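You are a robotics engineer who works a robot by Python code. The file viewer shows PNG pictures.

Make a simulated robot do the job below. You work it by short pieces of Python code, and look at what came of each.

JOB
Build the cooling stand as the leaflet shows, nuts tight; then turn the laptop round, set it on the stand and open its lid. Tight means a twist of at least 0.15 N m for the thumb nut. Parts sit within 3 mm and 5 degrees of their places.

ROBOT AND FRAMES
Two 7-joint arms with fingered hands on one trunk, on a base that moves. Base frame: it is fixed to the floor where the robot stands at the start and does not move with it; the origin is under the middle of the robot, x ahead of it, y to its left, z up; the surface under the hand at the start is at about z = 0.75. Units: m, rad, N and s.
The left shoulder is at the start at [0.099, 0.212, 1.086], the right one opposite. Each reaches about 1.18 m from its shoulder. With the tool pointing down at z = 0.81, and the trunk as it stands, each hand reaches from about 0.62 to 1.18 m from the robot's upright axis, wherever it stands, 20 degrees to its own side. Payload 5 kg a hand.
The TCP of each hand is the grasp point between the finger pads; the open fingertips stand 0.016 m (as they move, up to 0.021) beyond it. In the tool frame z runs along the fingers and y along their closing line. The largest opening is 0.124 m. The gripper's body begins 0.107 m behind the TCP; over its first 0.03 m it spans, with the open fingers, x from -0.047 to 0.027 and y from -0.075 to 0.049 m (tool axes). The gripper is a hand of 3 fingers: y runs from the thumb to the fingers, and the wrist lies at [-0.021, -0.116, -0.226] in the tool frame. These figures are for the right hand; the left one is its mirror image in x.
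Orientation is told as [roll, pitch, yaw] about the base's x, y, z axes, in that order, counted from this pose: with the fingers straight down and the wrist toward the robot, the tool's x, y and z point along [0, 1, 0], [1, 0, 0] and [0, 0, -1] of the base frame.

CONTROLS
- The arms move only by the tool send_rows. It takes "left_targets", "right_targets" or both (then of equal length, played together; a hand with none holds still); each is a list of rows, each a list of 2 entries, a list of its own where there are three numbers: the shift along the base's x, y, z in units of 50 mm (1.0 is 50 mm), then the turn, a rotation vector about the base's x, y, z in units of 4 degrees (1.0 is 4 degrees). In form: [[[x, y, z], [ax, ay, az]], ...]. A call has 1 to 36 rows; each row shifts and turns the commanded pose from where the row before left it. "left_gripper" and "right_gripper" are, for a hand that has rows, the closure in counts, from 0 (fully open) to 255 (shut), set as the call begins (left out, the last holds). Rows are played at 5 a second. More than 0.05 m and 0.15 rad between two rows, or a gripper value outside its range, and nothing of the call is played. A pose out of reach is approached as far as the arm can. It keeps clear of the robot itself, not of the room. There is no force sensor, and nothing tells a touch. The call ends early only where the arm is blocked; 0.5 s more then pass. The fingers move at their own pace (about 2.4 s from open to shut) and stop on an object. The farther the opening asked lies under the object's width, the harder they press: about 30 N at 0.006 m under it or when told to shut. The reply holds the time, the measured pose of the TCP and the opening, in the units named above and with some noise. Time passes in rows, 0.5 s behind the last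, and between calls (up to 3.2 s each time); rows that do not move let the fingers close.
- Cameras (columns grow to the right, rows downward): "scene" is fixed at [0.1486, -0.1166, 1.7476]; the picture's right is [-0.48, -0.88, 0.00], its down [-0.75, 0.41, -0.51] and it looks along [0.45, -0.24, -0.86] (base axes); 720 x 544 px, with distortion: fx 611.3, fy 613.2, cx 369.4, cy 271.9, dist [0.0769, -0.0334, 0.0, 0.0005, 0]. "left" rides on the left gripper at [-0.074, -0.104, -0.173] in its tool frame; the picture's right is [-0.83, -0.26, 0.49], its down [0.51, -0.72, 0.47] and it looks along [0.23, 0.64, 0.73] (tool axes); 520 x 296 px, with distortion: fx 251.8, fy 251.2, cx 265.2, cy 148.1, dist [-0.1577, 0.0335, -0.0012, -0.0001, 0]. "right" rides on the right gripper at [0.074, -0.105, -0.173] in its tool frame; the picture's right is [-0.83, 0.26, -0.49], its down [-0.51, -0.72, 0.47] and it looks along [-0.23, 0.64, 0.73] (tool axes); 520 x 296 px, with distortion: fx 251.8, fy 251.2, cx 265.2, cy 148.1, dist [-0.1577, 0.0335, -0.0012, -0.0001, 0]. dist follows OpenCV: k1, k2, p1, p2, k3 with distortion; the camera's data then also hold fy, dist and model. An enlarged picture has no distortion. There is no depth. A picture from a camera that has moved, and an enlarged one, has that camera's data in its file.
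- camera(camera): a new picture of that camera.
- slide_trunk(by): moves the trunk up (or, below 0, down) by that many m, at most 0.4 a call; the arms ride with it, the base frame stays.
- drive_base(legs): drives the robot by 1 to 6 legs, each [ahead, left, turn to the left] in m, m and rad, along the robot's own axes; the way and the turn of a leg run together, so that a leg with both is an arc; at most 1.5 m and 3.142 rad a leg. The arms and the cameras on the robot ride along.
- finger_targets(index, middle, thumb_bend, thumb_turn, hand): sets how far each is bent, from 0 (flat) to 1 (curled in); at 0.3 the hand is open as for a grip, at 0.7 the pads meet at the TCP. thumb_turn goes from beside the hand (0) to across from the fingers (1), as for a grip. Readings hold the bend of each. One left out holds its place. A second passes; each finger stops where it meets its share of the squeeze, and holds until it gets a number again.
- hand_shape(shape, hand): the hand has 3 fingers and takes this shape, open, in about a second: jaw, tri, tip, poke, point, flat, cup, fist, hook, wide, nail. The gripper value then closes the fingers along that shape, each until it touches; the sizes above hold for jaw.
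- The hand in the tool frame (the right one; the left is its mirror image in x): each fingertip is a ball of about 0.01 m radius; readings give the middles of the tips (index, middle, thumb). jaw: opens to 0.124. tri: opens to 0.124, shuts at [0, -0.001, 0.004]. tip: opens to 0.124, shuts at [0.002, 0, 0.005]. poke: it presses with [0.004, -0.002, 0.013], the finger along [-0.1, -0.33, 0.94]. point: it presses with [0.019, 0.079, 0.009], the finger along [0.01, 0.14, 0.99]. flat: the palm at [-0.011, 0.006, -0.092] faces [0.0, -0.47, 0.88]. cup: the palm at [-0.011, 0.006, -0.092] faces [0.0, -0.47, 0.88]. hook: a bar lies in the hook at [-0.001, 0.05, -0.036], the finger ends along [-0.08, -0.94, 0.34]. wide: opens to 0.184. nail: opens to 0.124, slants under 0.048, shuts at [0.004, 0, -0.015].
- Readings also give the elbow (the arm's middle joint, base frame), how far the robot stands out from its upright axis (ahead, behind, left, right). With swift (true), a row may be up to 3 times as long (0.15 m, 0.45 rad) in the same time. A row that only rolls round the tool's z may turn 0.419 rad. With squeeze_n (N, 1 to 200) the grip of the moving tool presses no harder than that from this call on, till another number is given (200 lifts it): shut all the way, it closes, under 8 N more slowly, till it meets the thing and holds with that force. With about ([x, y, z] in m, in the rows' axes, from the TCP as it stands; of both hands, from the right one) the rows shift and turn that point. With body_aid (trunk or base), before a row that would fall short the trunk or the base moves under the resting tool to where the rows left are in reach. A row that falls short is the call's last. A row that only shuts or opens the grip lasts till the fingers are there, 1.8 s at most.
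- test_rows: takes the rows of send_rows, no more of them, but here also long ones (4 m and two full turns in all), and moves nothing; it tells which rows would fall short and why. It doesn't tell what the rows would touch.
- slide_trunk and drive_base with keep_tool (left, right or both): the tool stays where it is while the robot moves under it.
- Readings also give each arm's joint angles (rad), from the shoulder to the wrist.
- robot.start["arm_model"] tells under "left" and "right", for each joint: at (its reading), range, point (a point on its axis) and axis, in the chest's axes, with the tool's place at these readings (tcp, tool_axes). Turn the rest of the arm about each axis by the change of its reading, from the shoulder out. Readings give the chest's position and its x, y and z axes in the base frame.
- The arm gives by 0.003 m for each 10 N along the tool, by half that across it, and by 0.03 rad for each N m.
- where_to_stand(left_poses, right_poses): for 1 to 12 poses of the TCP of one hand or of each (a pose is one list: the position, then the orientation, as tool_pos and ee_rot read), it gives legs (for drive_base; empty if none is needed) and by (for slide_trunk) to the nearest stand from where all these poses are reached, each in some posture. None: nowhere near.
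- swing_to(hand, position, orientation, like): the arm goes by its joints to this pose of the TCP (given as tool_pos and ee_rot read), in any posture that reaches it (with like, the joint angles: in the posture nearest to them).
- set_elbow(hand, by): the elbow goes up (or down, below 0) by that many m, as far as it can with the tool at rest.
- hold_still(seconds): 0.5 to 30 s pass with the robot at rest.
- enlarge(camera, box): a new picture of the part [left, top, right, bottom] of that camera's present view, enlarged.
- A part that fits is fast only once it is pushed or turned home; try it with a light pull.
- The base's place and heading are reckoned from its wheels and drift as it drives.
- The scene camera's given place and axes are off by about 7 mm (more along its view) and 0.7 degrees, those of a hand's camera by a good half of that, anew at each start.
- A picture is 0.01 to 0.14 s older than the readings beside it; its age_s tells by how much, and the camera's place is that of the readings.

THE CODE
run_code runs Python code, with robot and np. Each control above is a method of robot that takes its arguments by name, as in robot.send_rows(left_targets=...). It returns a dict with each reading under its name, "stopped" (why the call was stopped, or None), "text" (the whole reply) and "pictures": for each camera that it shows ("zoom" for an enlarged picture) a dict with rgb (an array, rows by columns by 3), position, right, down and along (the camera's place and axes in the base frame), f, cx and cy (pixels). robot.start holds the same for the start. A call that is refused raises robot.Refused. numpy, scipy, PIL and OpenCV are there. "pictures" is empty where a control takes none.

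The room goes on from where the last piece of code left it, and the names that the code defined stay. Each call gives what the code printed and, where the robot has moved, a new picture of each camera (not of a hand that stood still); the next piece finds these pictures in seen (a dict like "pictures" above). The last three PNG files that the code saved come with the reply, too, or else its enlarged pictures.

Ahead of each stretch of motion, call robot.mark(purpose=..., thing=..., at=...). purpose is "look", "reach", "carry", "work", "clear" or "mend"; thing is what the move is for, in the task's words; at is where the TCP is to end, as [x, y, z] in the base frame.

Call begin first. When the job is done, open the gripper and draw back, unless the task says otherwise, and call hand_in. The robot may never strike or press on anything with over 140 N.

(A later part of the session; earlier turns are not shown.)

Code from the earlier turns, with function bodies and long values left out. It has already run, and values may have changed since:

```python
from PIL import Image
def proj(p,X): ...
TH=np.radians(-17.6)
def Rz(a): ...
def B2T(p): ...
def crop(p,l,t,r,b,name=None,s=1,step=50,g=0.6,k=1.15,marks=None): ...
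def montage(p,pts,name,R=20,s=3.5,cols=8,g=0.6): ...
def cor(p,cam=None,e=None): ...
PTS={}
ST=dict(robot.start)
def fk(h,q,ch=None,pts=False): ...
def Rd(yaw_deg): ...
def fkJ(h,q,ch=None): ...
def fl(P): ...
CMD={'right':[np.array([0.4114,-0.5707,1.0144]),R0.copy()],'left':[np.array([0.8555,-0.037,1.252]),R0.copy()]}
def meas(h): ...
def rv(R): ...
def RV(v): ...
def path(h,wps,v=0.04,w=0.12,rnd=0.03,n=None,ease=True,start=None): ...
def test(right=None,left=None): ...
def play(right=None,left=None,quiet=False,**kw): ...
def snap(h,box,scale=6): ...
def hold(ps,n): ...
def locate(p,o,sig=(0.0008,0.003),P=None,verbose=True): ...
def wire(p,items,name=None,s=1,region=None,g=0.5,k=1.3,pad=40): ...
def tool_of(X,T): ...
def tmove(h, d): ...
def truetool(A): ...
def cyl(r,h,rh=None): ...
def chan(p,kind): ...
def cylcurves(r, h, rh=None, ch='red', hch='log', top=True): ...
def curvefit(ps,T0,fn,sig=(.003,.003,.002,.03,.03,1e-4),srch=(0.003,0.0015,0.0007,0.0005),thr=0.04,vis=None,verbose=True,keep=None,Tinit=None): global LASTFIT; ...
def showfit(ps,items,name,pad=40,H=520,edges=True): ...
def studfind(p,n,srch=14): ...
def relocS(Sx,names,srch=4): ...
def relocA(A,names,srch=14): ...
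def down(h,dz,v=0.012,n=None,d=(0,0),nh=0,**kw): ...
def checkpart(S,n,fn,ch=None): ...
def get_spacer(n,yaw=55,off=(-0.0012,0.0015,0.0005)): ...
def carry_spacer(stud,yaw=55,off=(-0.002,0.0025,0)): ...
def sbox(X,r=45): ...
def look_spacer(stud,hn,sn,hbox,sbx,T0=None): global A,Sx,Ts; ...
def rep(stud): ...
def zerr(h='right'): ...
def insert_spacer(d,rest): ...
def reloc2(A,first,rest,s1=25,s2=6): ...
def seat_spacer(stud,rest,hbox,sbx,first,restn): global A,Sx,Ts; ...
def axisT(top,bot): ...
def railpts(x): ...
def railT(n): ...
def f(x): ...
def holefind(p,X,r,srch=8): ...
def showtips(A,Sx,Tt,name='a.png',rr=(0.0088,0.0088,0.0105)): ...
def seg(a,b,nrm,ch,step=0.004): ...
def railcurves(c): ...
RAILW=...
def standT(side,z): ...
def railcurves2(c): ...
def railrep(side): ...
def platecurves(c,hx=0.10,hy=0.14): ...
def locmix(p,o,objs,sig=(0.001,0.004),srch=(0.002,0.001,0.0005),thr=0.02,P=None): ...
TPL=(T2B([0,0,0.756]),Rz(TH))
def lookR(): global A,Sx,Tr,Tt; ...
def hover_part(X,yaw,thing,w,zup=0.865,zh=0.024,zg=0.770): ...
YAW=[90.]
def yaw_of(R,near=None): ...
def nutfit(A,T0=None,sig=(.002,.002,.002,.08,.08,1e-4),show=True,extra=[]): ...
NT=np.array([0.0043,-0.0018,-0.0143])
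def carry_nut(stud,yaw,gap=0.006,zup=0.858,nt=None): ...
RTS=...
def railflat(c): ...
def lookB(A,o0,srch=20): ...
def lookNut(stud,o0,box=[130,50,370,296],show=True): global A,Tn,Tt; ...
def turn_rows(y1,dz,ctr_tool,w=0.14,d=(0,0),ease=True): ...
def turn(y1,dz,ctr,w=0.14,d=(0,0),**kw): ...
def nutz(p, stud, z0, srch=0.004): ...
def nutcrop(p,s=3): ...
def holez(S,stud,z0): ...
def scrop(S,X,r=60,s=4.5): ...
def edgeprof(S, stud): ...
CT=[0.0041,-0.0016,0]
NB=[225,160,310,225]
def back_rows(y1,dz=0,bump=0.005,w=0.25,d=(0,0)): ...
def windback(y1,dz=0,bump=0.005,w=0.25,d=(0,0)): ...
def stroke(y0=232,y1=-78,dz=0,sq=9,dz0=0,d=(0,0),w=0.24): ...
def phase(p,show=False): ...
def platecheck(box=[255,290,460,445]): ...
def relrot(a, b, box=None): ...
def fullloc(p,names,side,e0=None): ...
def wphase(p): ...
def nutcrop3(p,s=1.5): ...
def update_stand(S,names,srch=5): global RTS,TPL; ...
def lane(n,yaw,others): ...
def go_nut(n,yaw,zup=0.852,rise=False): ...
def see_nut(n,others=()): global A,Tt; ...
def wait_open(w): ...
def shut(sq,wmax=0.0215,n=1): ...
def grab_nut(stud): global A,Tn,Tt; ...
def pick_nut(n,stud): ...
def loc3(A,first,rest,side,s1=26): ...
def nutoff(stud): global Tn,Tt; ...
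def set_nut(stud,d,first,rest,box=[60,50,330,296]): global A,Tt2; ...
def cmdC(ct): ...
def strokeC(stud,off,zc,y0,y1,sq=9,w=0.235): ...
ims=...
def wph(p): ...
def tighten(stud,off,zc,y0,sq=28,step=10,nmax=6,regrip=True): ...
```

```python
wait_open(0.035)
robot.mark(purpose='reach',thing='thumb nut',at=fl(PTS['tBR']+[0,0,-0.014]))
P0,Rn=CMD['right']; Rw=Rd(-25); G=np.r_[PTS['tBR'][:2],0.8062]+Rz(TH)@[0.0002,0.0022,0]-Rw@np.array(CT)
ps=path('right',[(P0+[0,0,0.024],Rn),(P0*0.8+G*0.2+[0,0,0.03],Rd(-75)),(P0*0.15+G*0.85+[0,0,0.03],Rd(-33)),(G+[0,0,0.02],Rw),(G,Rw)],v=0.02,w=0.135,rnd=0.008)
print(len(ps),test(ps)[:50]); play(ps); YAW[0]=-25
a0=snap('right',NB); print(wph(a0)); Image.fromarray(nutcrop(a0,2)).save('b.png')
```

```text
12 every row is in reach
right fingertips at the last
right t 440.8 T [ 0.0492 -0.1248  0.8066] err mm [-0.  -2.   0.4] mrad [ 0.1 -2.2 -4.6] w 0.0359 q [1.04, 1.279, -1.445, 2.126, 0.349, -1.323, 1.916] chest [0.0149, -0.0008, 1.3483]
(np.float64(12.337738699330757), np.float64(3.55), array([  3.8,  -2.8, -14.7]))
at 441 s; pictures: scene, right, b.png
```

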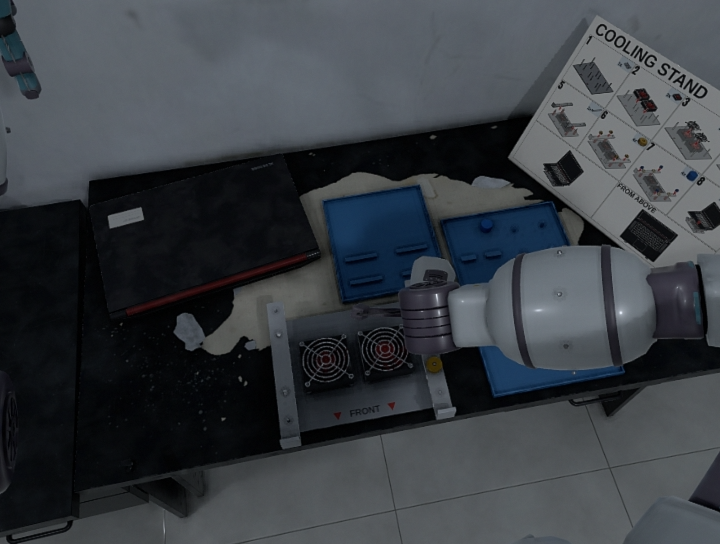

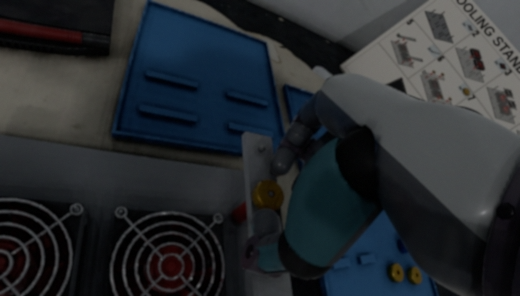

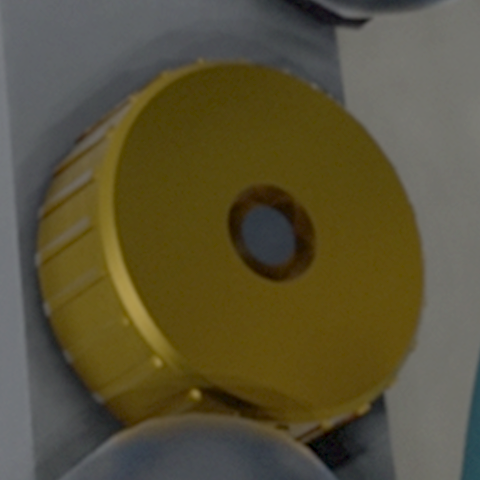

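```python
robot.mark(purpose='work',thing='thumb nut',at=fl(meas('right')[0]))
shut(28)
print(tighten('tBR',None,None,None,regrip=False))
S9,Tp=platecheck()
```

```text
shut t 442.2 w 0.0157 [[0.0051, 0.017, -0.0137], [-0.0119, -0.0039, -0.0581], [0.0018, -0.0203, -0.017]]
start (np.float64(9.737738699330759), np.float64(3.63), array([  4.2,  -3.1, -14.8]))
-35 nut moved 0.1 mag 3.62 in tool [  3.1  -2.9 -14.7] x index/thumb 0.0051 -0.0007 w 0.0138 zerr 1.0
-45 nut moved -1.2 mag 3.5 in tool [  4.4  -2.9 -14.7] x index/thumb 0.0051 -0.0025 w 0.0139 zerr 0.6
(True, np.float64(-1.1059138631174186))
fit T [-0.0009  0.0001  0.756 ] rot deg [ 0.   -0.   -0.34] n [136] med res px 0.25
at 444 s; pictures: scene, right, a.png
```

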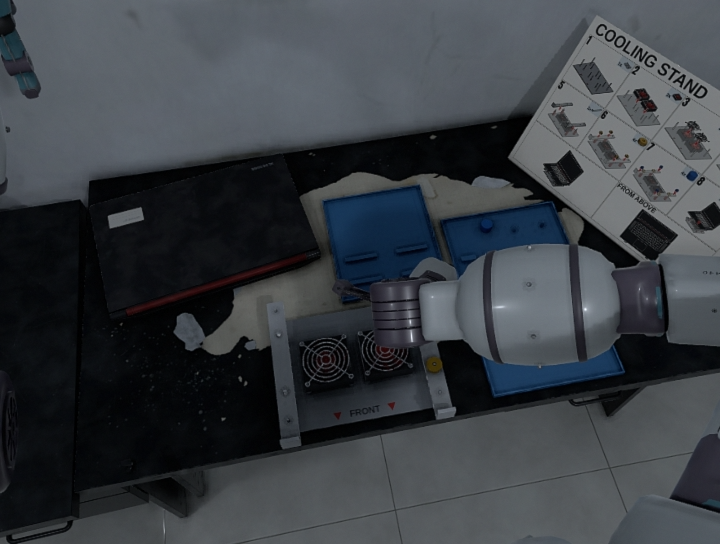

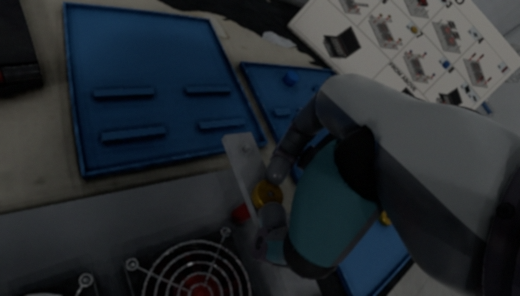

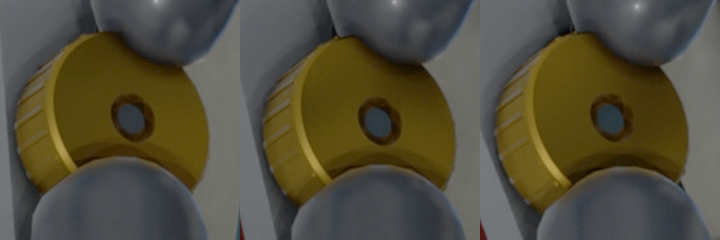

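```python
wait_open(0.035)
try: update_stand(S9,['tBL','tFL','tFR'])
except Exception as ex: print(ex)
def hop(stud,yaw,zc=0.8062):
    robot.mark(purpose='reach',thing='thumb nut',at=fl(PTS[stud]+[0,0,-0.014]))
    P0,Rn=CMD['right']; y0=YAW[0]; Rw=Rd(yaw); G=np.r_[PTS[stud][:2],zc]+Rz(TH)@[0.0002,0.0020,0]-Rw@np.array(CT)
    ps=path('right',[(P0+[0,0,0.024],Rn),(P0*0.8+G*0.2+[0,0,0.03],Rd(y0+0.15*(yaw-y0))),(P0*0.15+G*0.85+[0,0,0.03],Rd(y0+0.87*(yaw-y0))),(G+[0,0,0.02],Rw),(G,Rw)],v=0.022,w=0.135,rnd=0.008)
    print(len(ps),test(ps)[:50]); play(ps); YAW[0]=yaw
    a0=snap('right',NB); w=wph(a0); print(w); return w[2]
x=hop('tFR',-25)
if abs(x[0]-3.8)<2 and abs(x[1]+1.5)<2.5:
    robot.mark(purpose='work',thing='thumb nut',at=fl(meas('right')[0]))
    shut(28); print(tighten('tFR',None,None,None,regrip=False))
```

```text
shift mm [-0.16  0.02  0.  ] deg -0.157 res [0.11 0.07 0.04]
9 every row is in reach
right fingertips at the last
right t 447.7 T [-0.0507 -0.1244  0.807 ] err mm [ 0.6 -1.9  0.8] mrad [ 0.2 -6.7  1.4] w 0.035 q [0.923, 1.34, -1.478, 2.321, 0.206, -1.415, 2.054] chest [0.0163, 0.0005, 1.347]
(np.float64(6.681513376409274), np.float64(3.63), array([  3.5,  -2.6, -14.2]))
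shut t 449.4 w 0.0169 [[0.0062, 0.0172, -0.0146], [-0.0114, -0.0054, -0.0641], [0.0022, -0.0214, -0.0171]]
start (np.float64(7.581513376409262), np.float64(3.91), array([  4.9,  -2.9, -14.3]))
-35 nut moved -0.3 mag 3.47 in tool [  3.   -3.1 -14.5] x index/thumb 0.0061 -0.0001 w 0.0146 zerr 0.7
-45 nut moved -0.6 mag 3.62 in tool [  3.6  -3.2 -14.6] x index/thumb 0.0061 -0.0021 w 0.0147 zerr 2.1
(True, np.float64(-0.9475476270127601))
at 451 s; pictures: scene, right, a.png
```

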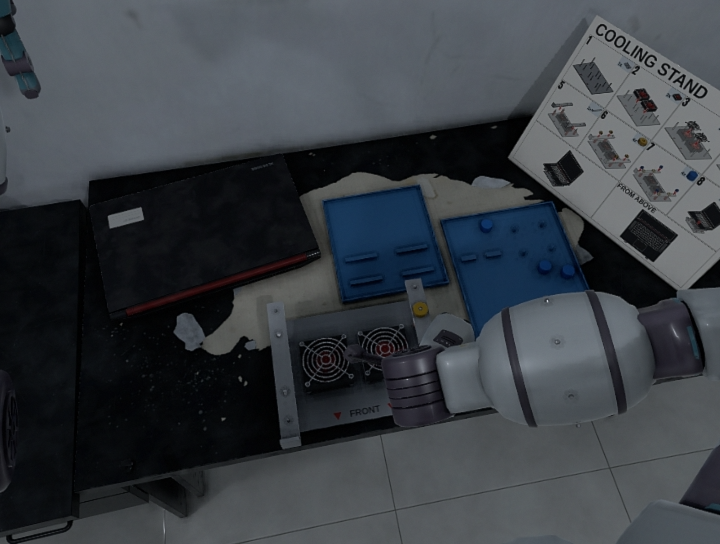

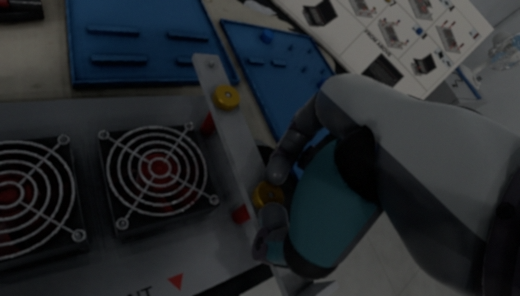

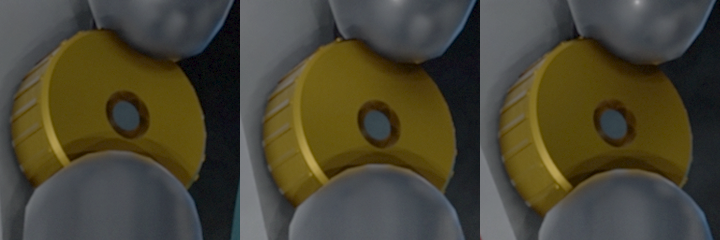

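```python
print({y:lane('n3',y,['n4','c4']) for y in range(-30,40,10)})
robot.mark(purpose='clear',thing='thumb nut',at=fl(CMD['right'][0]+[0,0,0.04]))
wait_open(0.036)
go_nut('n3',5,zup=0.852,rise=True)
A=snap('right',[130,110,420,296]); crop(A,0,0,A['rgb'].shape[1],A['rgb'].shape[0],'a.png',s=0.5,step=100,marks=[proj(cor(A),PTS[n]) for n in ('n3','n4','c4','c2','c3')])
```

```text
{-30: -6, -20: 2, -10: 10, 0: 16, 10: 17, 20: 13, 30: 8}
12 every row is in reach
right fingertips at the last pose, as 
right t 455.6 T [-0.0304 -0.3486  0.7753] err mm [-0.3 -3.2  0.8] mrad [ 1.1 -0.9 -4.2] w 0.0369 q [0.89, 1.702, -1.621, 1.988, -0.145, -0.422, 1.881] chest [0.0145, 0.0002, 1.3482]
at 456 s; pictures: scene, right, a.png
```

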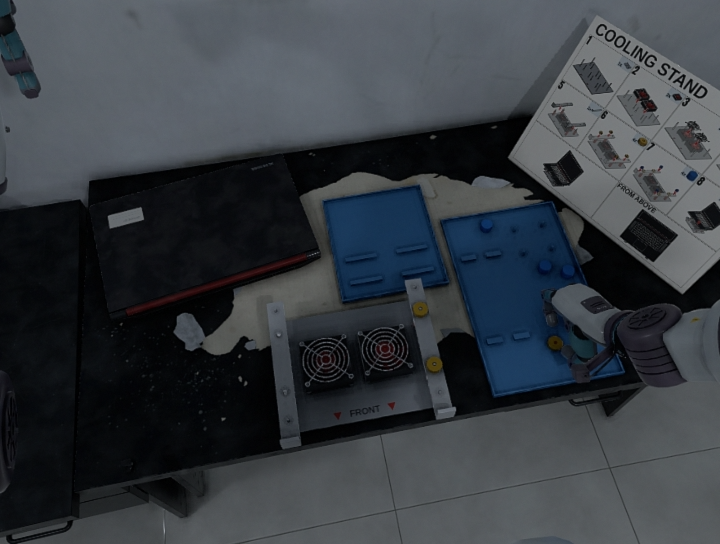

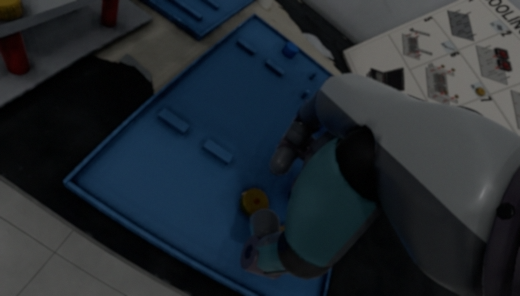

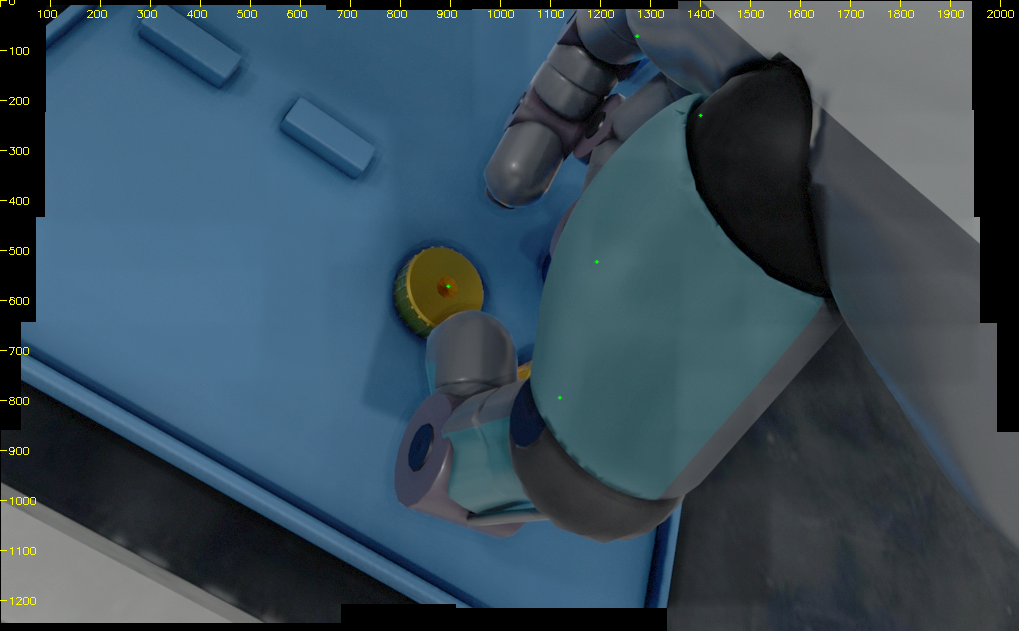

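```python
locate(A,{'n3':holefind(A,PTS['n3'],0.003,20)},sig=(0.001,0.004)); Tt=truetool(A); print(B2T(Tt[0]))
ok=pick_nut('n3','tBL')
if ok:
    ps=carry_nut('tBL',252,zup=0.862,nt=np.array([0.0037,-0.0015,-0.014]))
    Pz=PTS['tBL']+[0,0,-0.012]
    print(test(ps[::3]+[(Pz-Rd(y)@np.array(CT),Rd(y)) for y in np.linspace(252,-88,14)])[:300])
```

```text
view e [ 0.0004 -0.0003  0.0001  0.001   0.0014 -0.0003] res px {'n3': 0.0}
[-0.0302 -0.3476  0.7754]
right t 457.0 T [-0.0309 -0.3456  0.7487] err mm [-1.  -0.5  2.4] mrad [ 0.1 -8.5 -4. ] w 0.0374 q [0.888, 1.653, -1.653, 1.943, -0.227, -0.433, 1.962] chest [0.0141, 0.0007, 1.3483]
z err before 0.8
nut in tool [  4.9632  -2.4538 -14.2105]
shut t 459.3 w 0.0208 [[0.0064, 0.0182, -0.0151], [-0.0115, -0.0041, -0.0713], [0.0026, -0.0223, -0.0175]]
right t 460.5 T [-0.0295 -0.3482  0.775 ] err mm [ 0.4 -3.1  1.7] mrad [ 0.9 -6.5 -4. ] w 0.0199 q [0.881, 1.698, -1.613, 1.988, -0.145, -0.426, 1.883] chest [0.0143, 0.0001, 1.3482]
[[0.0064, 0.0182, -0.0151], [-0.0115, -0.0041, -0.0713], [0.0026, -0.0223, -0.0175]]
fit T [-0.0301 -0.3445  0.787 ] rot deg [1.   1.07 0.  ] n [59] med res px 0.92
nut in tool mm [  2.   -0.8 -13.9] axis in tool deg [-1.1  1.3]
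34 every row is in reach
right fingertips at the last pose, as 
right hand would fall short: row 22, 23, 24, 25, 26 (row 22: joint 5, 7 at its end (1 is at the shoulder); short by 0.001 m and 0.297 rad; another posture of the arm reaches the last pose; with body_aid the robot looks for a place from which the rows are in reach)
right fingertips at the last pose,
at 461 s; pictures: scene, right, a.png
```

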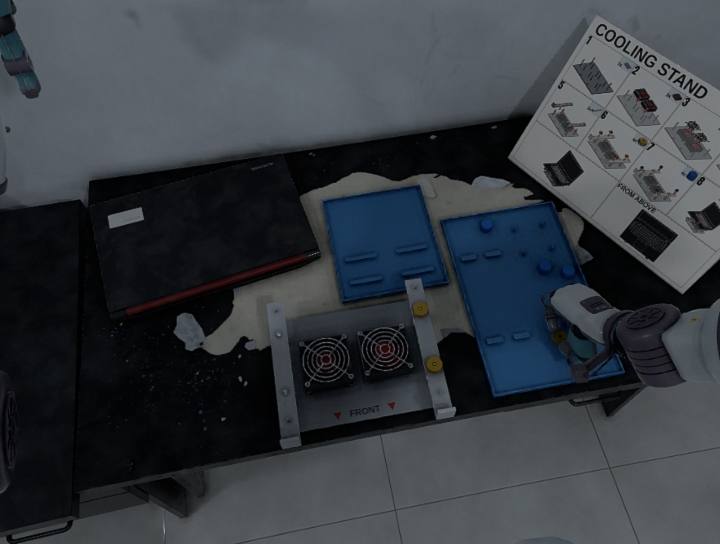

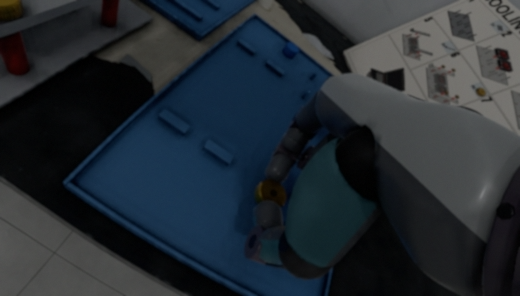

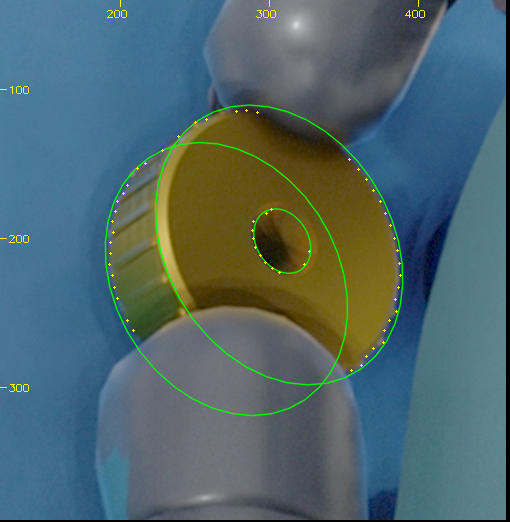

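```python
def simq(h,ps,q0=None,ch=None):
    q=np.array(q0 if q0 is not None else ST[h+'_joint angles'],float); out=[]; p0,R0_=fk(h,q,ch)
    for p,R in ps:
        for f in (0.5,1):
            pp=p0+(p-p0)*f; RR=RV(f*rv(R@R0_.T))@R0_
            for it in range(4):
                x,Rt,J,_=fkJ(h,q,ch); e=np.r_[pp-x,0.3*rv(RR@Rt.T)]; q=q+J.T@np.linalg.solve(J@J.T+1e-5*np.eye(6),e)
        p0,R0_=p,R; out.append(q.copy())
    return np.array(out)
print(simq('right',ps)[::3].round(2))
def carry_nut2(stud,yaw,nt,zup=0.862,gap=0.006,prof=((0.0,0.0),(0.4,0.08),(0.7,0.35),(0.9,0.65),(1.0,0.92))):
    P0,Rn=CMD['right']; y0=yaw_of(Rn); Rw=Rd(yaw)
    G=PTS[stud]+[0,0,0.009+gap]-Rw@nt+Rz(TH)@[0,0.002,0]
    d=(G-P0)*[1,1,0]; d/=np.linalg.norm(d); a=np.r_[(P0+0.03*d)[:2],zup-0.01]; b=np.r_[G[:2],zup]-0.015*d
    wp=[(a+(b-a)*s+[0,0,0.008*(0<s<1)],Rd(y0+(yaw-y0)*r)) for s,r in prof]+[(G+[0,0,0.012],Rw),(G,Rw)]
    return path('right',wp,v=0.035,w=0.14,rnd=0.012)
ps=carry_nut2('tBL',252,np.array([0.0022,-0.001,-0.014])); print(len(ps)); print(simq('right',ps)[::3].round(2))
Pz=PTS['tBL']+[0,0,-0.012]
print(test(ps[1::3]+[(Pz-Rd(y)@np.array(CT),Rd(y)) for y in np.linspace(252,-88,14)])[:300])
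```

```text
[[ 0.87  1.71 -1.59  1.99 -0.13 -0.37  1.82]
 [ 0.7   1.78 -1.37  1.97 -0.06 -0.06  1.5 ]
 [ 0.33  1.82 -0.97  1.94 -0.23  0.21  1.44]
 [ 0.03  1.76 -0.57  1.9  -0.58  0.46  1.53]
 [ 0.02  1.4  -0.18  1.85 -1.18  1.01  1.72]
 [ 0.41  1.17 -0.38  1.8  -1.36  1.42  1.58]
 [ 0.65  1.01 -0.54  1.75 -1.46  1.72  1.39]
 [ 0.83  0.86 -0.69  1.7  -1.56  1.94  1.18]
 [ 0.95  0.73 -0.84  1.66 -1.67  2.1   0.92]
 [ 1.06  0.62 -1.    1.63 -1.81  2.2   0.63]
 [ 1.15  0.56 -1.17  1.62 -1.96  2.21  0.29]
 [ 1.18  0.55 -1.29  1.63 -2.08  2.16  0.08]]
38
[[ 0.87  1.72 -1.58  2.02 -0.07 -0.43  1.81]
 [ 0.83  1.77 -1.41  2.16  0.19 -0.49  1.56]
 [ 0.8   1.65 -1.26  2.21  0.38 -0.56  1.24]
 [ 0.84  1.55 -1.2   2.17  0.73 -0.5   0.66]
 [ 0.93  1.45 -1.2   2.07  1.34 -0.52 -0.2 ]
 [ 1.    1.31 -1.18  1.96  1.69 -0.75 -0.8 ]
 [ 1.07  1.17 -1.16  1.84  1.82 -1.04 -1.2 ]
 [ 1.14  1.02 -1.19  1.73  1.85 -1.32 -1.5 ]
 [ 1.22  0.88 -1.24  1.64  1.82 -1.56 -1.77]
 [ 1.29  0.77 -1.31  1.59  1.75 -1.76 -2.06]
 [ 1.34  0.69 -1.39  1.58  1.64 -1.91 -2.35]
 [ 1.39  0.63 -1.49  1.61  1.5  -1.99 -2.66]
 [ 1.42  0.58 -1.6   1.64  1.31 -1.98 -2.96]]
every row is in reach
right fingertips at the last pose, as now bent (base frame): [[0.586, -0.204, 0.824], [0.574, -0.178, 0.88], [0.594, -0.165, 0.826]]
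at 461 s; pictures: scene
```

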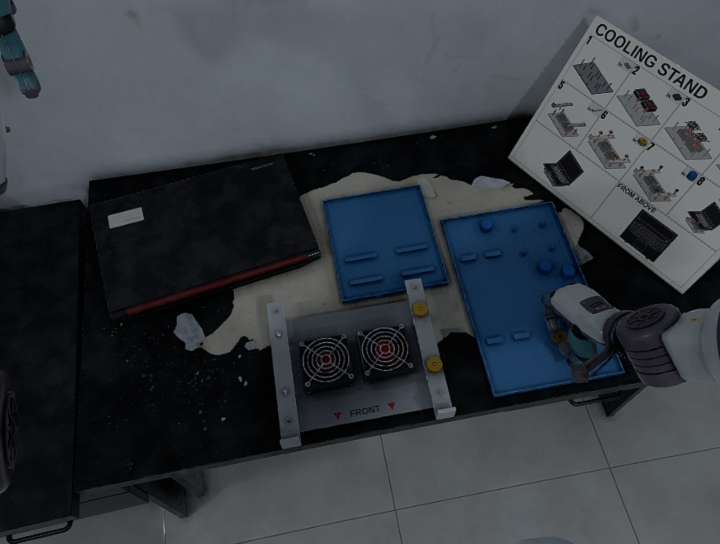

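```python
ps=carry_nut2('tBL',250,np.array([0.0022,-0.001,-0.014]),prof=((0.0,0.03),(0.4,0.11),(0.7,0.36),(0.9,0.66),(1.0,0.92))); print(len(ps),test(ps[:36])[:60])
ps=hold(ps,1)
play(ps[:36]); 
if len(ps)>36: play(ps[36:])
YAW[0]=250; print(ST['right_fingertips'],ST['right_elbow'])
A=snap('right',[60,20,400,296])
crop(A,0,0,A['rgb'].shape[1],A['rgb'].shape[0],'b.png',s=0.5,step=100,marks=[proj(cor(A),PTS[n]) for n in PTS if n[0] in 'ptg' and len(n)==3 or n[0]=='p' or n in('n4',)])
```

```text
37 every row is in reach
right fingertips at the last pose, as 
right t 468.2 T [0.0481 0.1194 0.8334] err mm [ 0.6 -1.   0.1] mrad [-4.4 -0.4 -0.2] w 0.0194 q [1.641, 0.546, -1.911, 1.63, 1.518, -1.777, -2.901] chest [0.0147, 0.0009, 1.3477]
right t 469.1 T [0.0478 0.1178 0.8215] err mm [ 0.1 -3.5  0. ] mrad [-1.2  2.6 -1. ] w 0.0194 q [1.627, 0.538, -1.916, 1.618, 1.499, -1.765, -2.913] chest [0.0142, 0.0009, 1.3477]
[[0.0064, 0.0182, -0.0151], [-0.0115, -0.0041, -0.0713], [0.0026, -0.0223, -0.0175]] [0.4539, -0.4288, 1.2397]
at 469 s; pictures: scene, right, b.png
```

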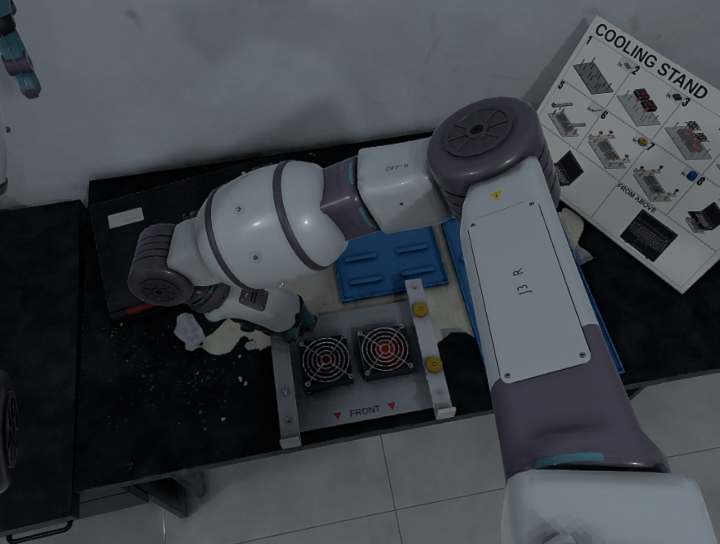

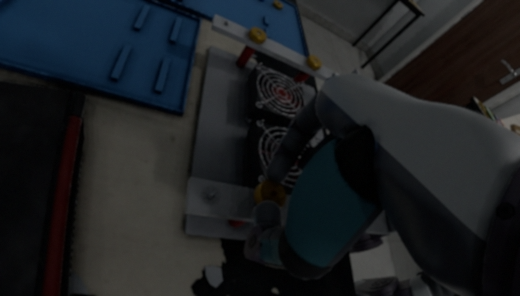

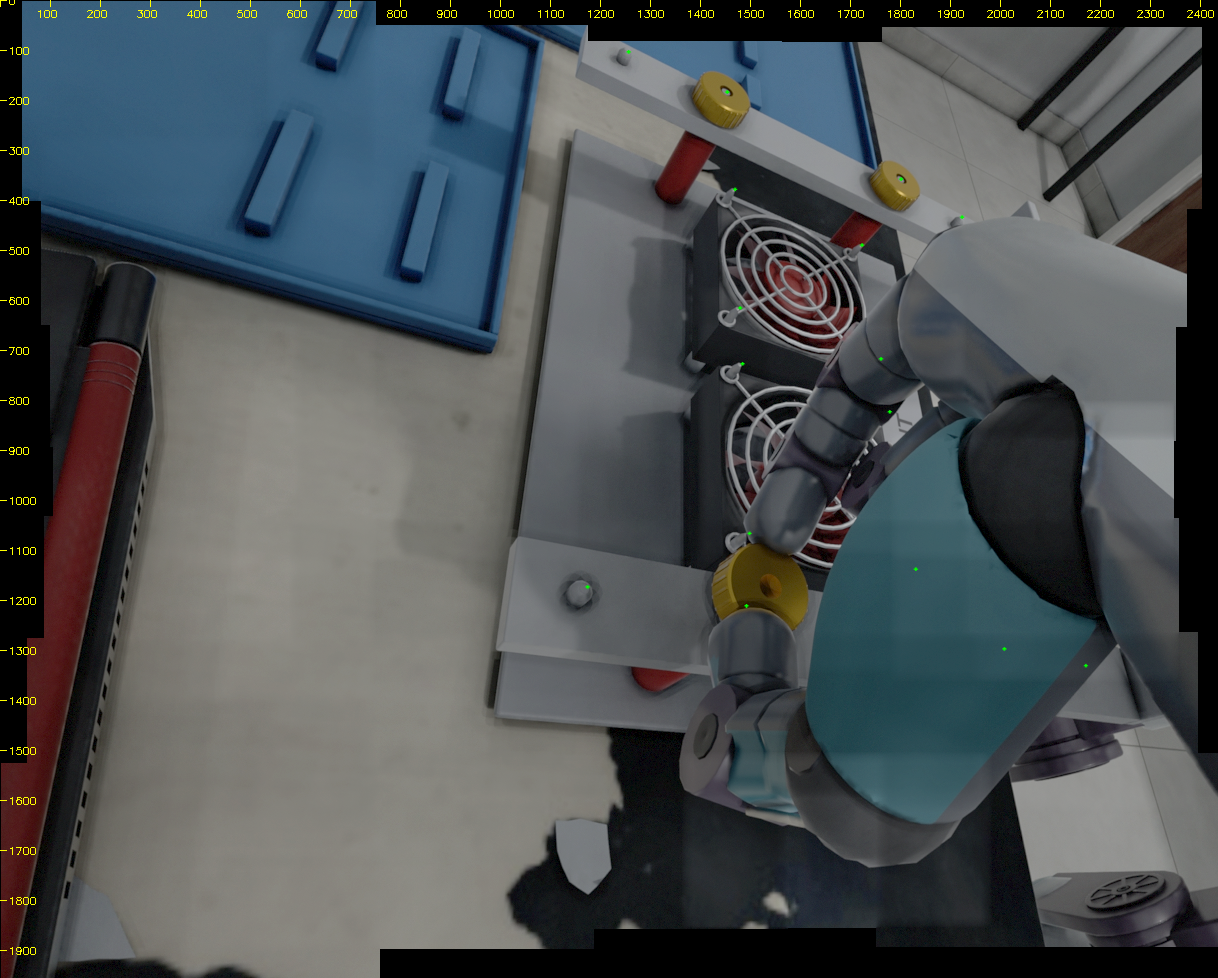

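```python
S9=snap('scene',[255,340,460,455]); update_stand(S9,['tFL','tFR'])
o=loc3(A,['p1BR','p2BL'],['p2BR','p2FR','tBR','tFR','p1BL'],'L',s1=12); montage(A,o,'b.png',R=25,cols=7)
d=nutoff('tBL')
wire(A,[(RTS['L'],RAILW,(0,255,0)),((PTS['gBL'],Rz(TH)),cyl(0.003,0.0065,0.001),(255,255,0)),((PTS['tBL']-[0,0,0.019],Rz(TH)),cyl(0.008,0.045),(0,200,255))],'c.png',s=1.4,region=[950,1000,1650,1450])
```

```text
shift mm [ 0.16 -0.05  0.  ] deg -0.111 res [0.06 0.06]
e [-0.0014 -0.001   0.0037  0.0016  0.0059  0.0023] n 18 med px 0.75 pts [ 2.8  2.3  2.3  1.3 -0.2 -1.   1.3 -0.6 -1.9 -0.7 -1.2  0.7 -2.6 -1.9]
fit T [0.0505 0.1163 0.8331] rot deg [-1.56 -0.9   0.  ] n [40] med res px 0.97
nut in tool mm [  2.1  -1.1 -14. ] axis in tool deg [-1.5 -0.6]
tool [0.0481 0.1158 0.8191] nut bottom - stud top [-0.  -3.   3.3]
at 469 s; pictures: b.png, a.png, c.png
```

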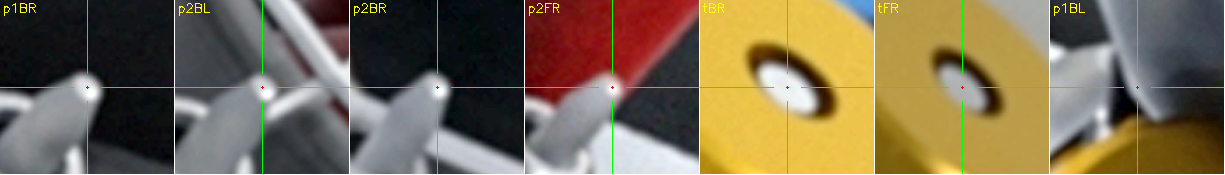

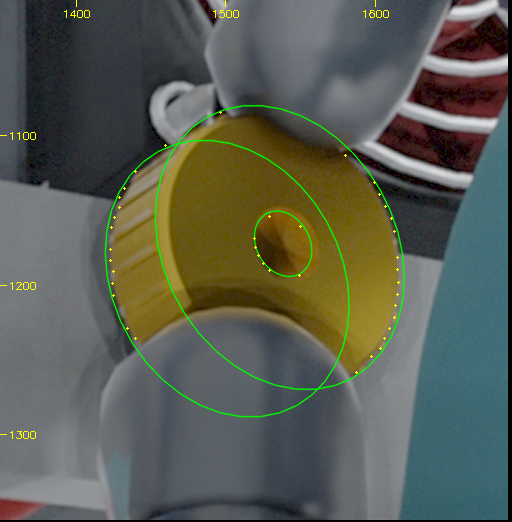

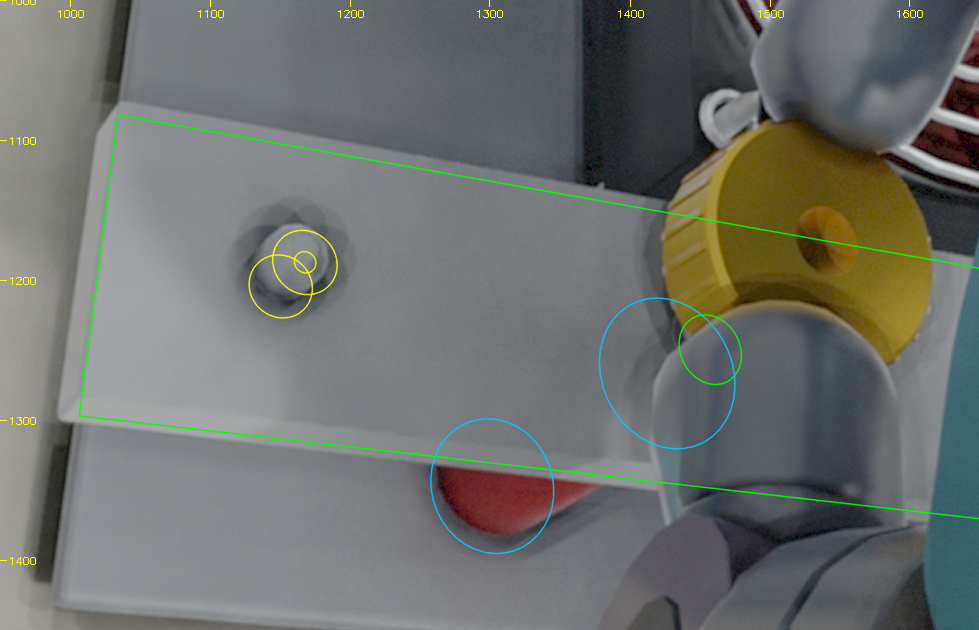

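```python
S9=snap('scene',[255,270,480,455])
Tp=curvefit([S9],TPL,platecurves,sig=(.003,.003,1e-4,1e-4,1e-4,.03),thr=0.02,srch=(0.002,0.001,0.0005)); print('TPL',B2T(TPL[0]),np.degrees(rv(Rz(TH).T@TPL[1])))
print({n:(studfind(S9,n,4)-proj(cor(S9),PTS[n])).round(1) for n in ['tFL','tFR','tBR']})
update_stand(S9,['tFL','tFR','tBR'])
RTS={s:curvefit([S9],RTS[s],railcurves2,sig=(.002,.002,1e-4,1e-4,1e-4,.02),thr=0.02,srch=(0.0015,0.0007,0.0005)) for s in 'LR'}
def loc4(A,first,rest,side,s1=14):
    o=loc3(A,first,rest,side,s1); locmix(A,o,[(RTS[side],railflat),(TPL,platecurves)],sig=(0.0015,0.004)); return o
o=loc4(A,['p1BR','p2BL'],['p2BR','p2FR','tBR','tFR'],'L',s1=12)
d=nutoff('tBL')
wire(A,[(RTS['L'],RAILW,(0,255,0)),((RTS['L'][0]+RTS['L'][1]@[.095,0,.0065],Rz(TH)),cyl(0.003,0.0065,0.001),(255,255,0)),((PTS['tBL']-[0,0,0.019],Rz(TH)),cyl(0.008,0.045),(0,200,255)),(TPL,[[(.1,-.14,0),(.1,.14,0),(-.1,.14,0)]],(255,0,255))],'c.png',s=1.4,region=[950,1000,1650,1500])
```

```text
fit T [-0.0009  0.0001  0.756 ] rot deg [-0.   -0.   -0.31] n [124] med res px 0.22
TPL [-0.0007 -0.0004  0.756 ] [ 0.      0.     -0.4794]
{'tFL': array([0. , 0.5]), 'tFR': array([-0.5,  0. ]), 'tBR': array([-1.2, -0.5])}
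shift mm [0.04 0.15 0.  ] deg 0.072 res [0.1  0.11 0.11]
fit T [0.0001 0.1198 0.8106] rot deg [-0.   -0.   -0.27] n [77] med res px 0.33
fit T [-0.0003 -0.1203  0.8106] rot deg [-0.   -0.   -0.86] n [107] med res px 0.52
e [ 0.0007 -0.001   0.0007 -0.0012  0.0007 -0.0027] n 42 med px 0.78 pts [ 0.3  0.4  0.9  0.4  0.4 -1.2  0.7 -1.1 -0.4  0.6 -1.4  1. ]
e [ 0.0005 -0.0008  0.0008 -0.0008  0.0016 -0.0029] n 146 med px 0.49 pts [ 0.2  0.2  0.8  0.2  0.1 -1.3  0.4 -1.  -0.6  0.5 -1.8  1.1]
fit T [0.0505 0.1183 0.8355] rot deg [-1.3  -0.75  0.  ] n [40] med res px 0.88
nut in tool mm [  2.1  -1.1 -13.9] axis in tool deg [-1.3 -0.7]
tool [0.0481 0.118  0.8216] nut bottom - stud top [ 0.2 -1.1  5.7]
at 469 s; pictures: a.png, c.png
```

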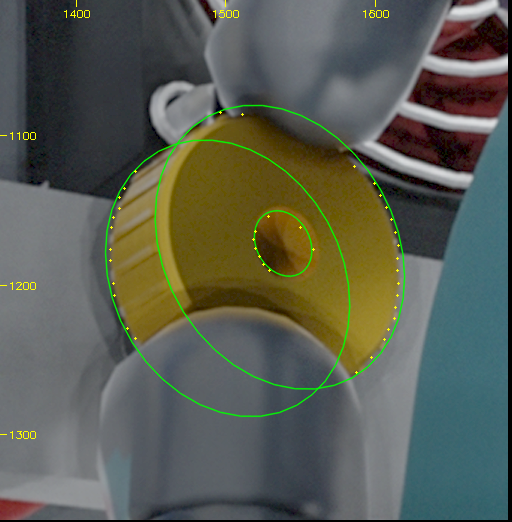

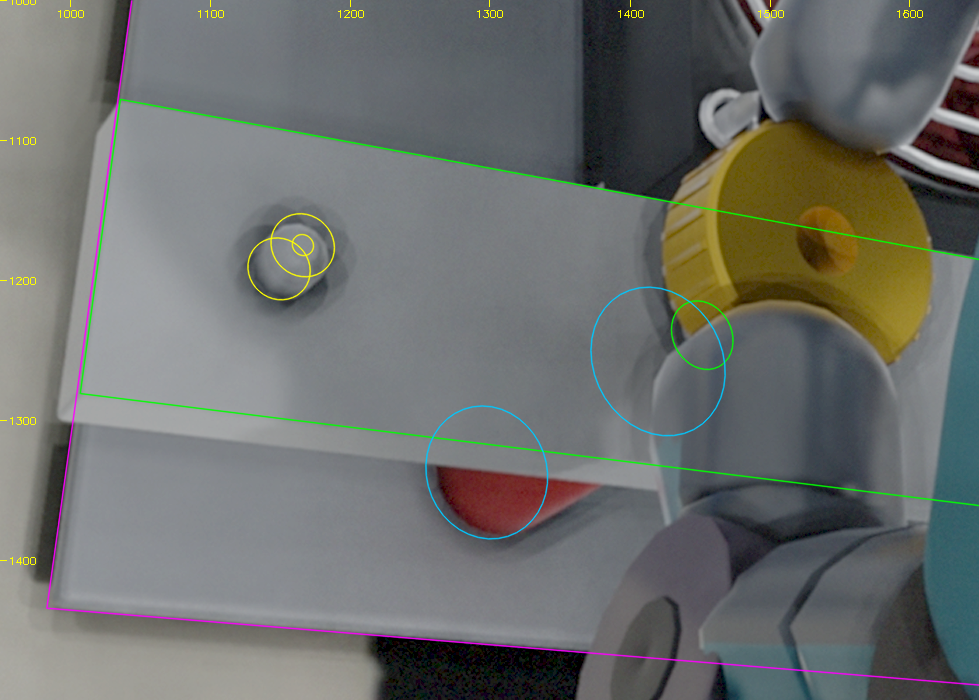

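```python
def set_nut(stud,d,first,rest,box):
    global A,Tt2
    dz=Tt[0][2]-0.8095
    play(hold(path('right',[tmove('right',[-d[0],-d[1],-0.003]),tmove('right',[-d[0],-d[1],-dz])],v=0.003,rnd=0.001,n=5),1)); print(ST['right_fingertips'])
    A=snap('right',box); loc4(A,first,rest,stud[2],20)
    Tt2=truetool(A); Tn=nutfit(A,(Tt2[0]+Tt2[1]@NT,Rz(TH)),sig=(.002,.002,.002,.03,.03,1e-4))
    d=Rz(TH).T@(Tn[0]-[0,0,0.0093]-PTS[stud]); print('tool',B2T(Tt2[0]),'nut bottom - stud top',(1000*d).round(1)); nutz(A,stud,0.8248)
    print('stud axis in tool',(1000*tool_of(PTS[stud],Tt2)).round(1)); return d
d=set_nut('tBL',(0.0001,-0.0014),['tBR','tFR'],['p1BR','p2BL','p2BR','p2FR'],[160,15,340,260])
```

```text
right t 470.6 T [0.0478 0.1198 0.8094] err mm [ 0.2 -2.9 -0. ] mrad [-1.2  2.6 -1. ] w 0.0199 q [1.627, 0.527, -1.934, 1.604, 1.501, -1.744, -2.915] chest [0.0151, -0.0009, 1.346]
[[0.0049, 0.0194, -0.0157], [-0.0115, -0.0041, -0.0713], [0.0032, -0.0215, -0.0166]]
e [ 0.0013 -0.0007 -0.0004 -0.0011  0.0019 -0.0012] n 39 med px 0.55 pts [-0.7  0.7 -1.2  0.8  0.3  0.4  0.9 -0.   0.6 -1.4  0.7 -0.7]
e [ 0.001  -0.0006 -0.0002 -0.0009  0.0033 -0.0018] n 124 med px 0.6 pts [-0.9  0.3 -1.6  1.   0.1  0.2  0.7 -0.2  0.3 -1.8  0.3 -0.7]
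fit T [0.052  0.1201 0.8243] rot deg [ 0.69 -0.13  0.  ] n [10] med res px 0.11
nut in tool mm [  3.   -2.1 -14.2] axis in tool deg [-0.   0.9]
tool [0.0484 0.1192 0.8101] nut bottom - stud top [ 1.6  0.7 -5.5]
fit T [0.0504 0.1194 0.8255] rot deg [ 0.   -0.01 -0.  ] n [47] med res px 1.1
stud axis in tool [  1.7  -0.9 -10.4]
at 471 s; pictures: scene, right, a.png
```

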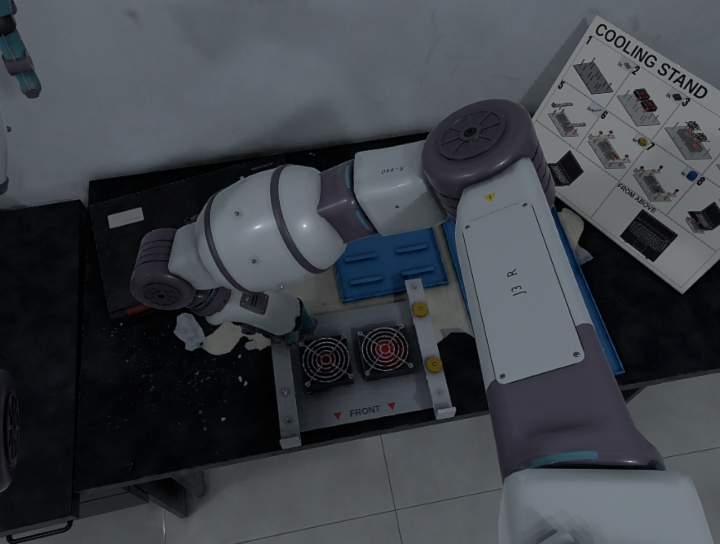

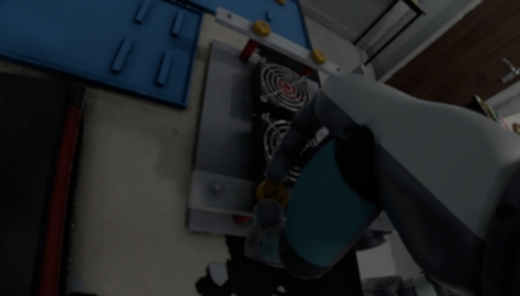

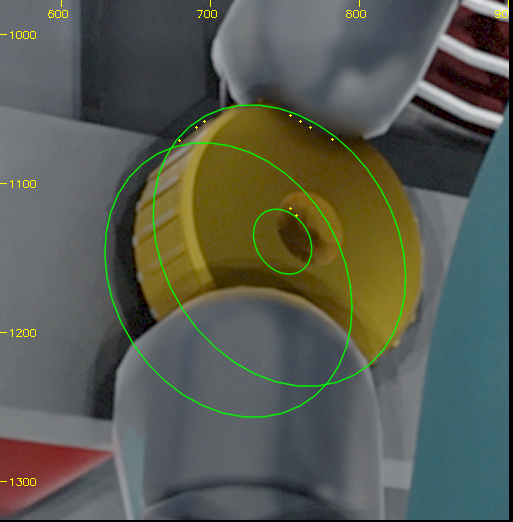

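```python
c0=[0.0021,-0.0011,0]
print('C - stud',1000*Rz(TH).T@(cmdC(c0)-PTS['tBL']))
robot.mark(purpose='work',thing='thumb nut',at=fl(meas('right')[0]))
for y in (-95,-90,-85): print(y,test(turn_rows(y,0,c0,0.23))[:150])
a=snap('right',NB)
turn(-85,-0.0012,c0,w=0.23,d=(0,-0.0005),right_gripper=255,squeeze_n=8); b=snap('right',NB)
Image.fromarray(np.hstack([nutcrop(a,2),nutcrop(b,2)])).save('a.png')
```

```text
C - stud [ -0.3877   3.5332 -11.0625]
-95 right hand would fall short: row 28 (row 28: joint 6, 7 at its end (1 is at the shoulder); short by 0.001 m and 0.105 rad; another posture of the arm 
-90 every row is in reach
right fingertips at the last pose, as now bent (base frame): [[0.587, -0.201, 0.825], [0.578, -0.174, 0.881], [0.597, -0.163, 0.
-85 every row is in reach
right fingertips at the last pose, as now bent (base frame): [[0.589, -0.202, 0.825], [0.577, -0.175, 0.881], [0.595, -0.162, 0.
right t 476.7 T [0.0489 0.1177 0.8097] err mm [ 0.9 -3.5  1.5] mrad [  5.9 -10.5  -4.4] w 0.0167 q [1.321, 0.597, -1.552, 1.735, 0.979, -2.011, 2.958] chest [0.0162, -0.0007, 1.3473]
tips [[0.0058, 0.0185, -0.0142], [-0.0119, -0.0034, -0.0708], [0.0032, -0.0196, -0.0158]]
at 477 s; pictures: scene, right, a.png
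```

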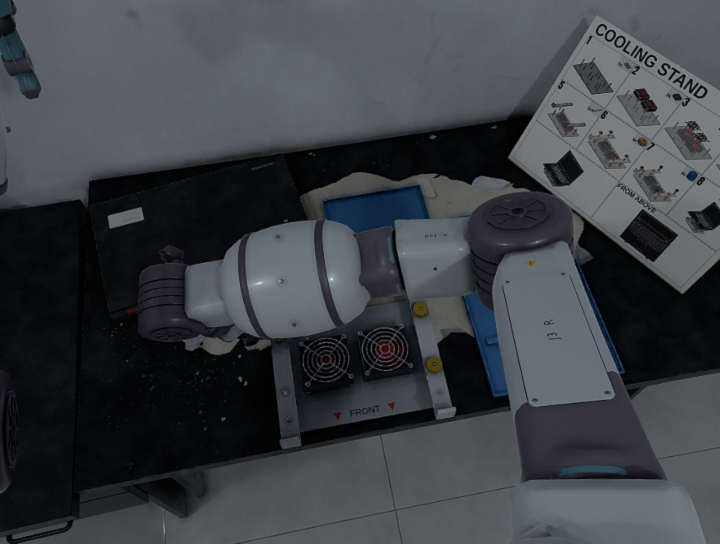

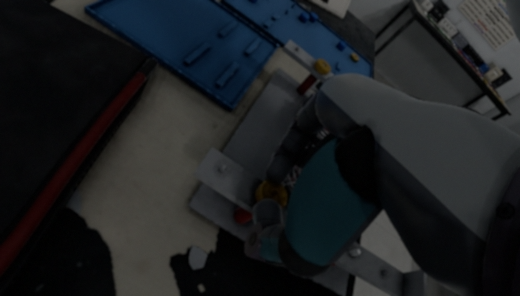

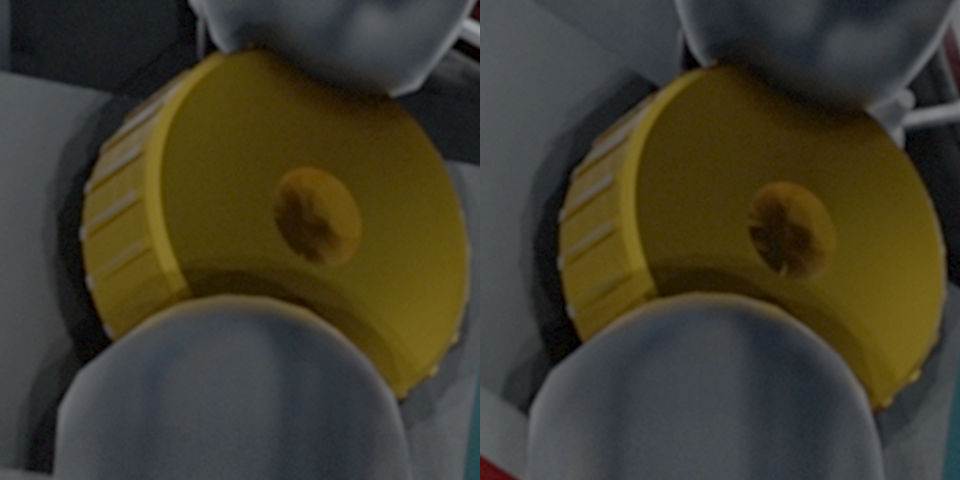

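```python
ims=[strokeC('tBL',(-0.0005,0.0028),0.8066,252,-84)]
Image.fromarray(np.vstack(ims)).save('a.png')
```

```text
right t 481.6 T [0.0563 0.121  0.8135] err mm [10.9 -1.   6.9] mrad [   -1.5     0.4 -3033.1] w 0.0345 q [2.018, 0.763, -2.56, 1.854, 1.232, -0.063, 0.229] chest [0.0155, -0.0008, 1.3477]
open: nut in tool [  3.6  -0.6 -14.8]
shut t 483.3 w 0.0154 [[0.0059, 0.0146, -0.0141], [-0.0125, -0.0041, -0.0642], [0.0033, -0.0234, -0.0164]]
right hand would fall short: row 14, 15, 16, 17, 18, 19, 20, 21, 22, 23, 24, 25, 26 (row 14: joint 2, 6 at its end (1 is at the shoulder); short by 0.001 m and 0.07 rad; another posture of the arm reaches the last pose; with body_aid the robot looks 
right t 491.6 T [0.0671 0.1234 0.814 ] err mm [21.2  3.1  7.4] mrad [  -6.1   -2.8 -270.8] w 0.0 q [0.597, -0.405, 0.126, 1.607, -1.133, -2.016, 1.646] chest [0.0154, 0.0004, 1.3471]
tips [[0.007, 0.0058, -0.015], [-0.0126, -0.0043, -0.0674], [0.0026, -0.0095, -0.0169]]
at 492 s; pictures: scene, right, a.png
```

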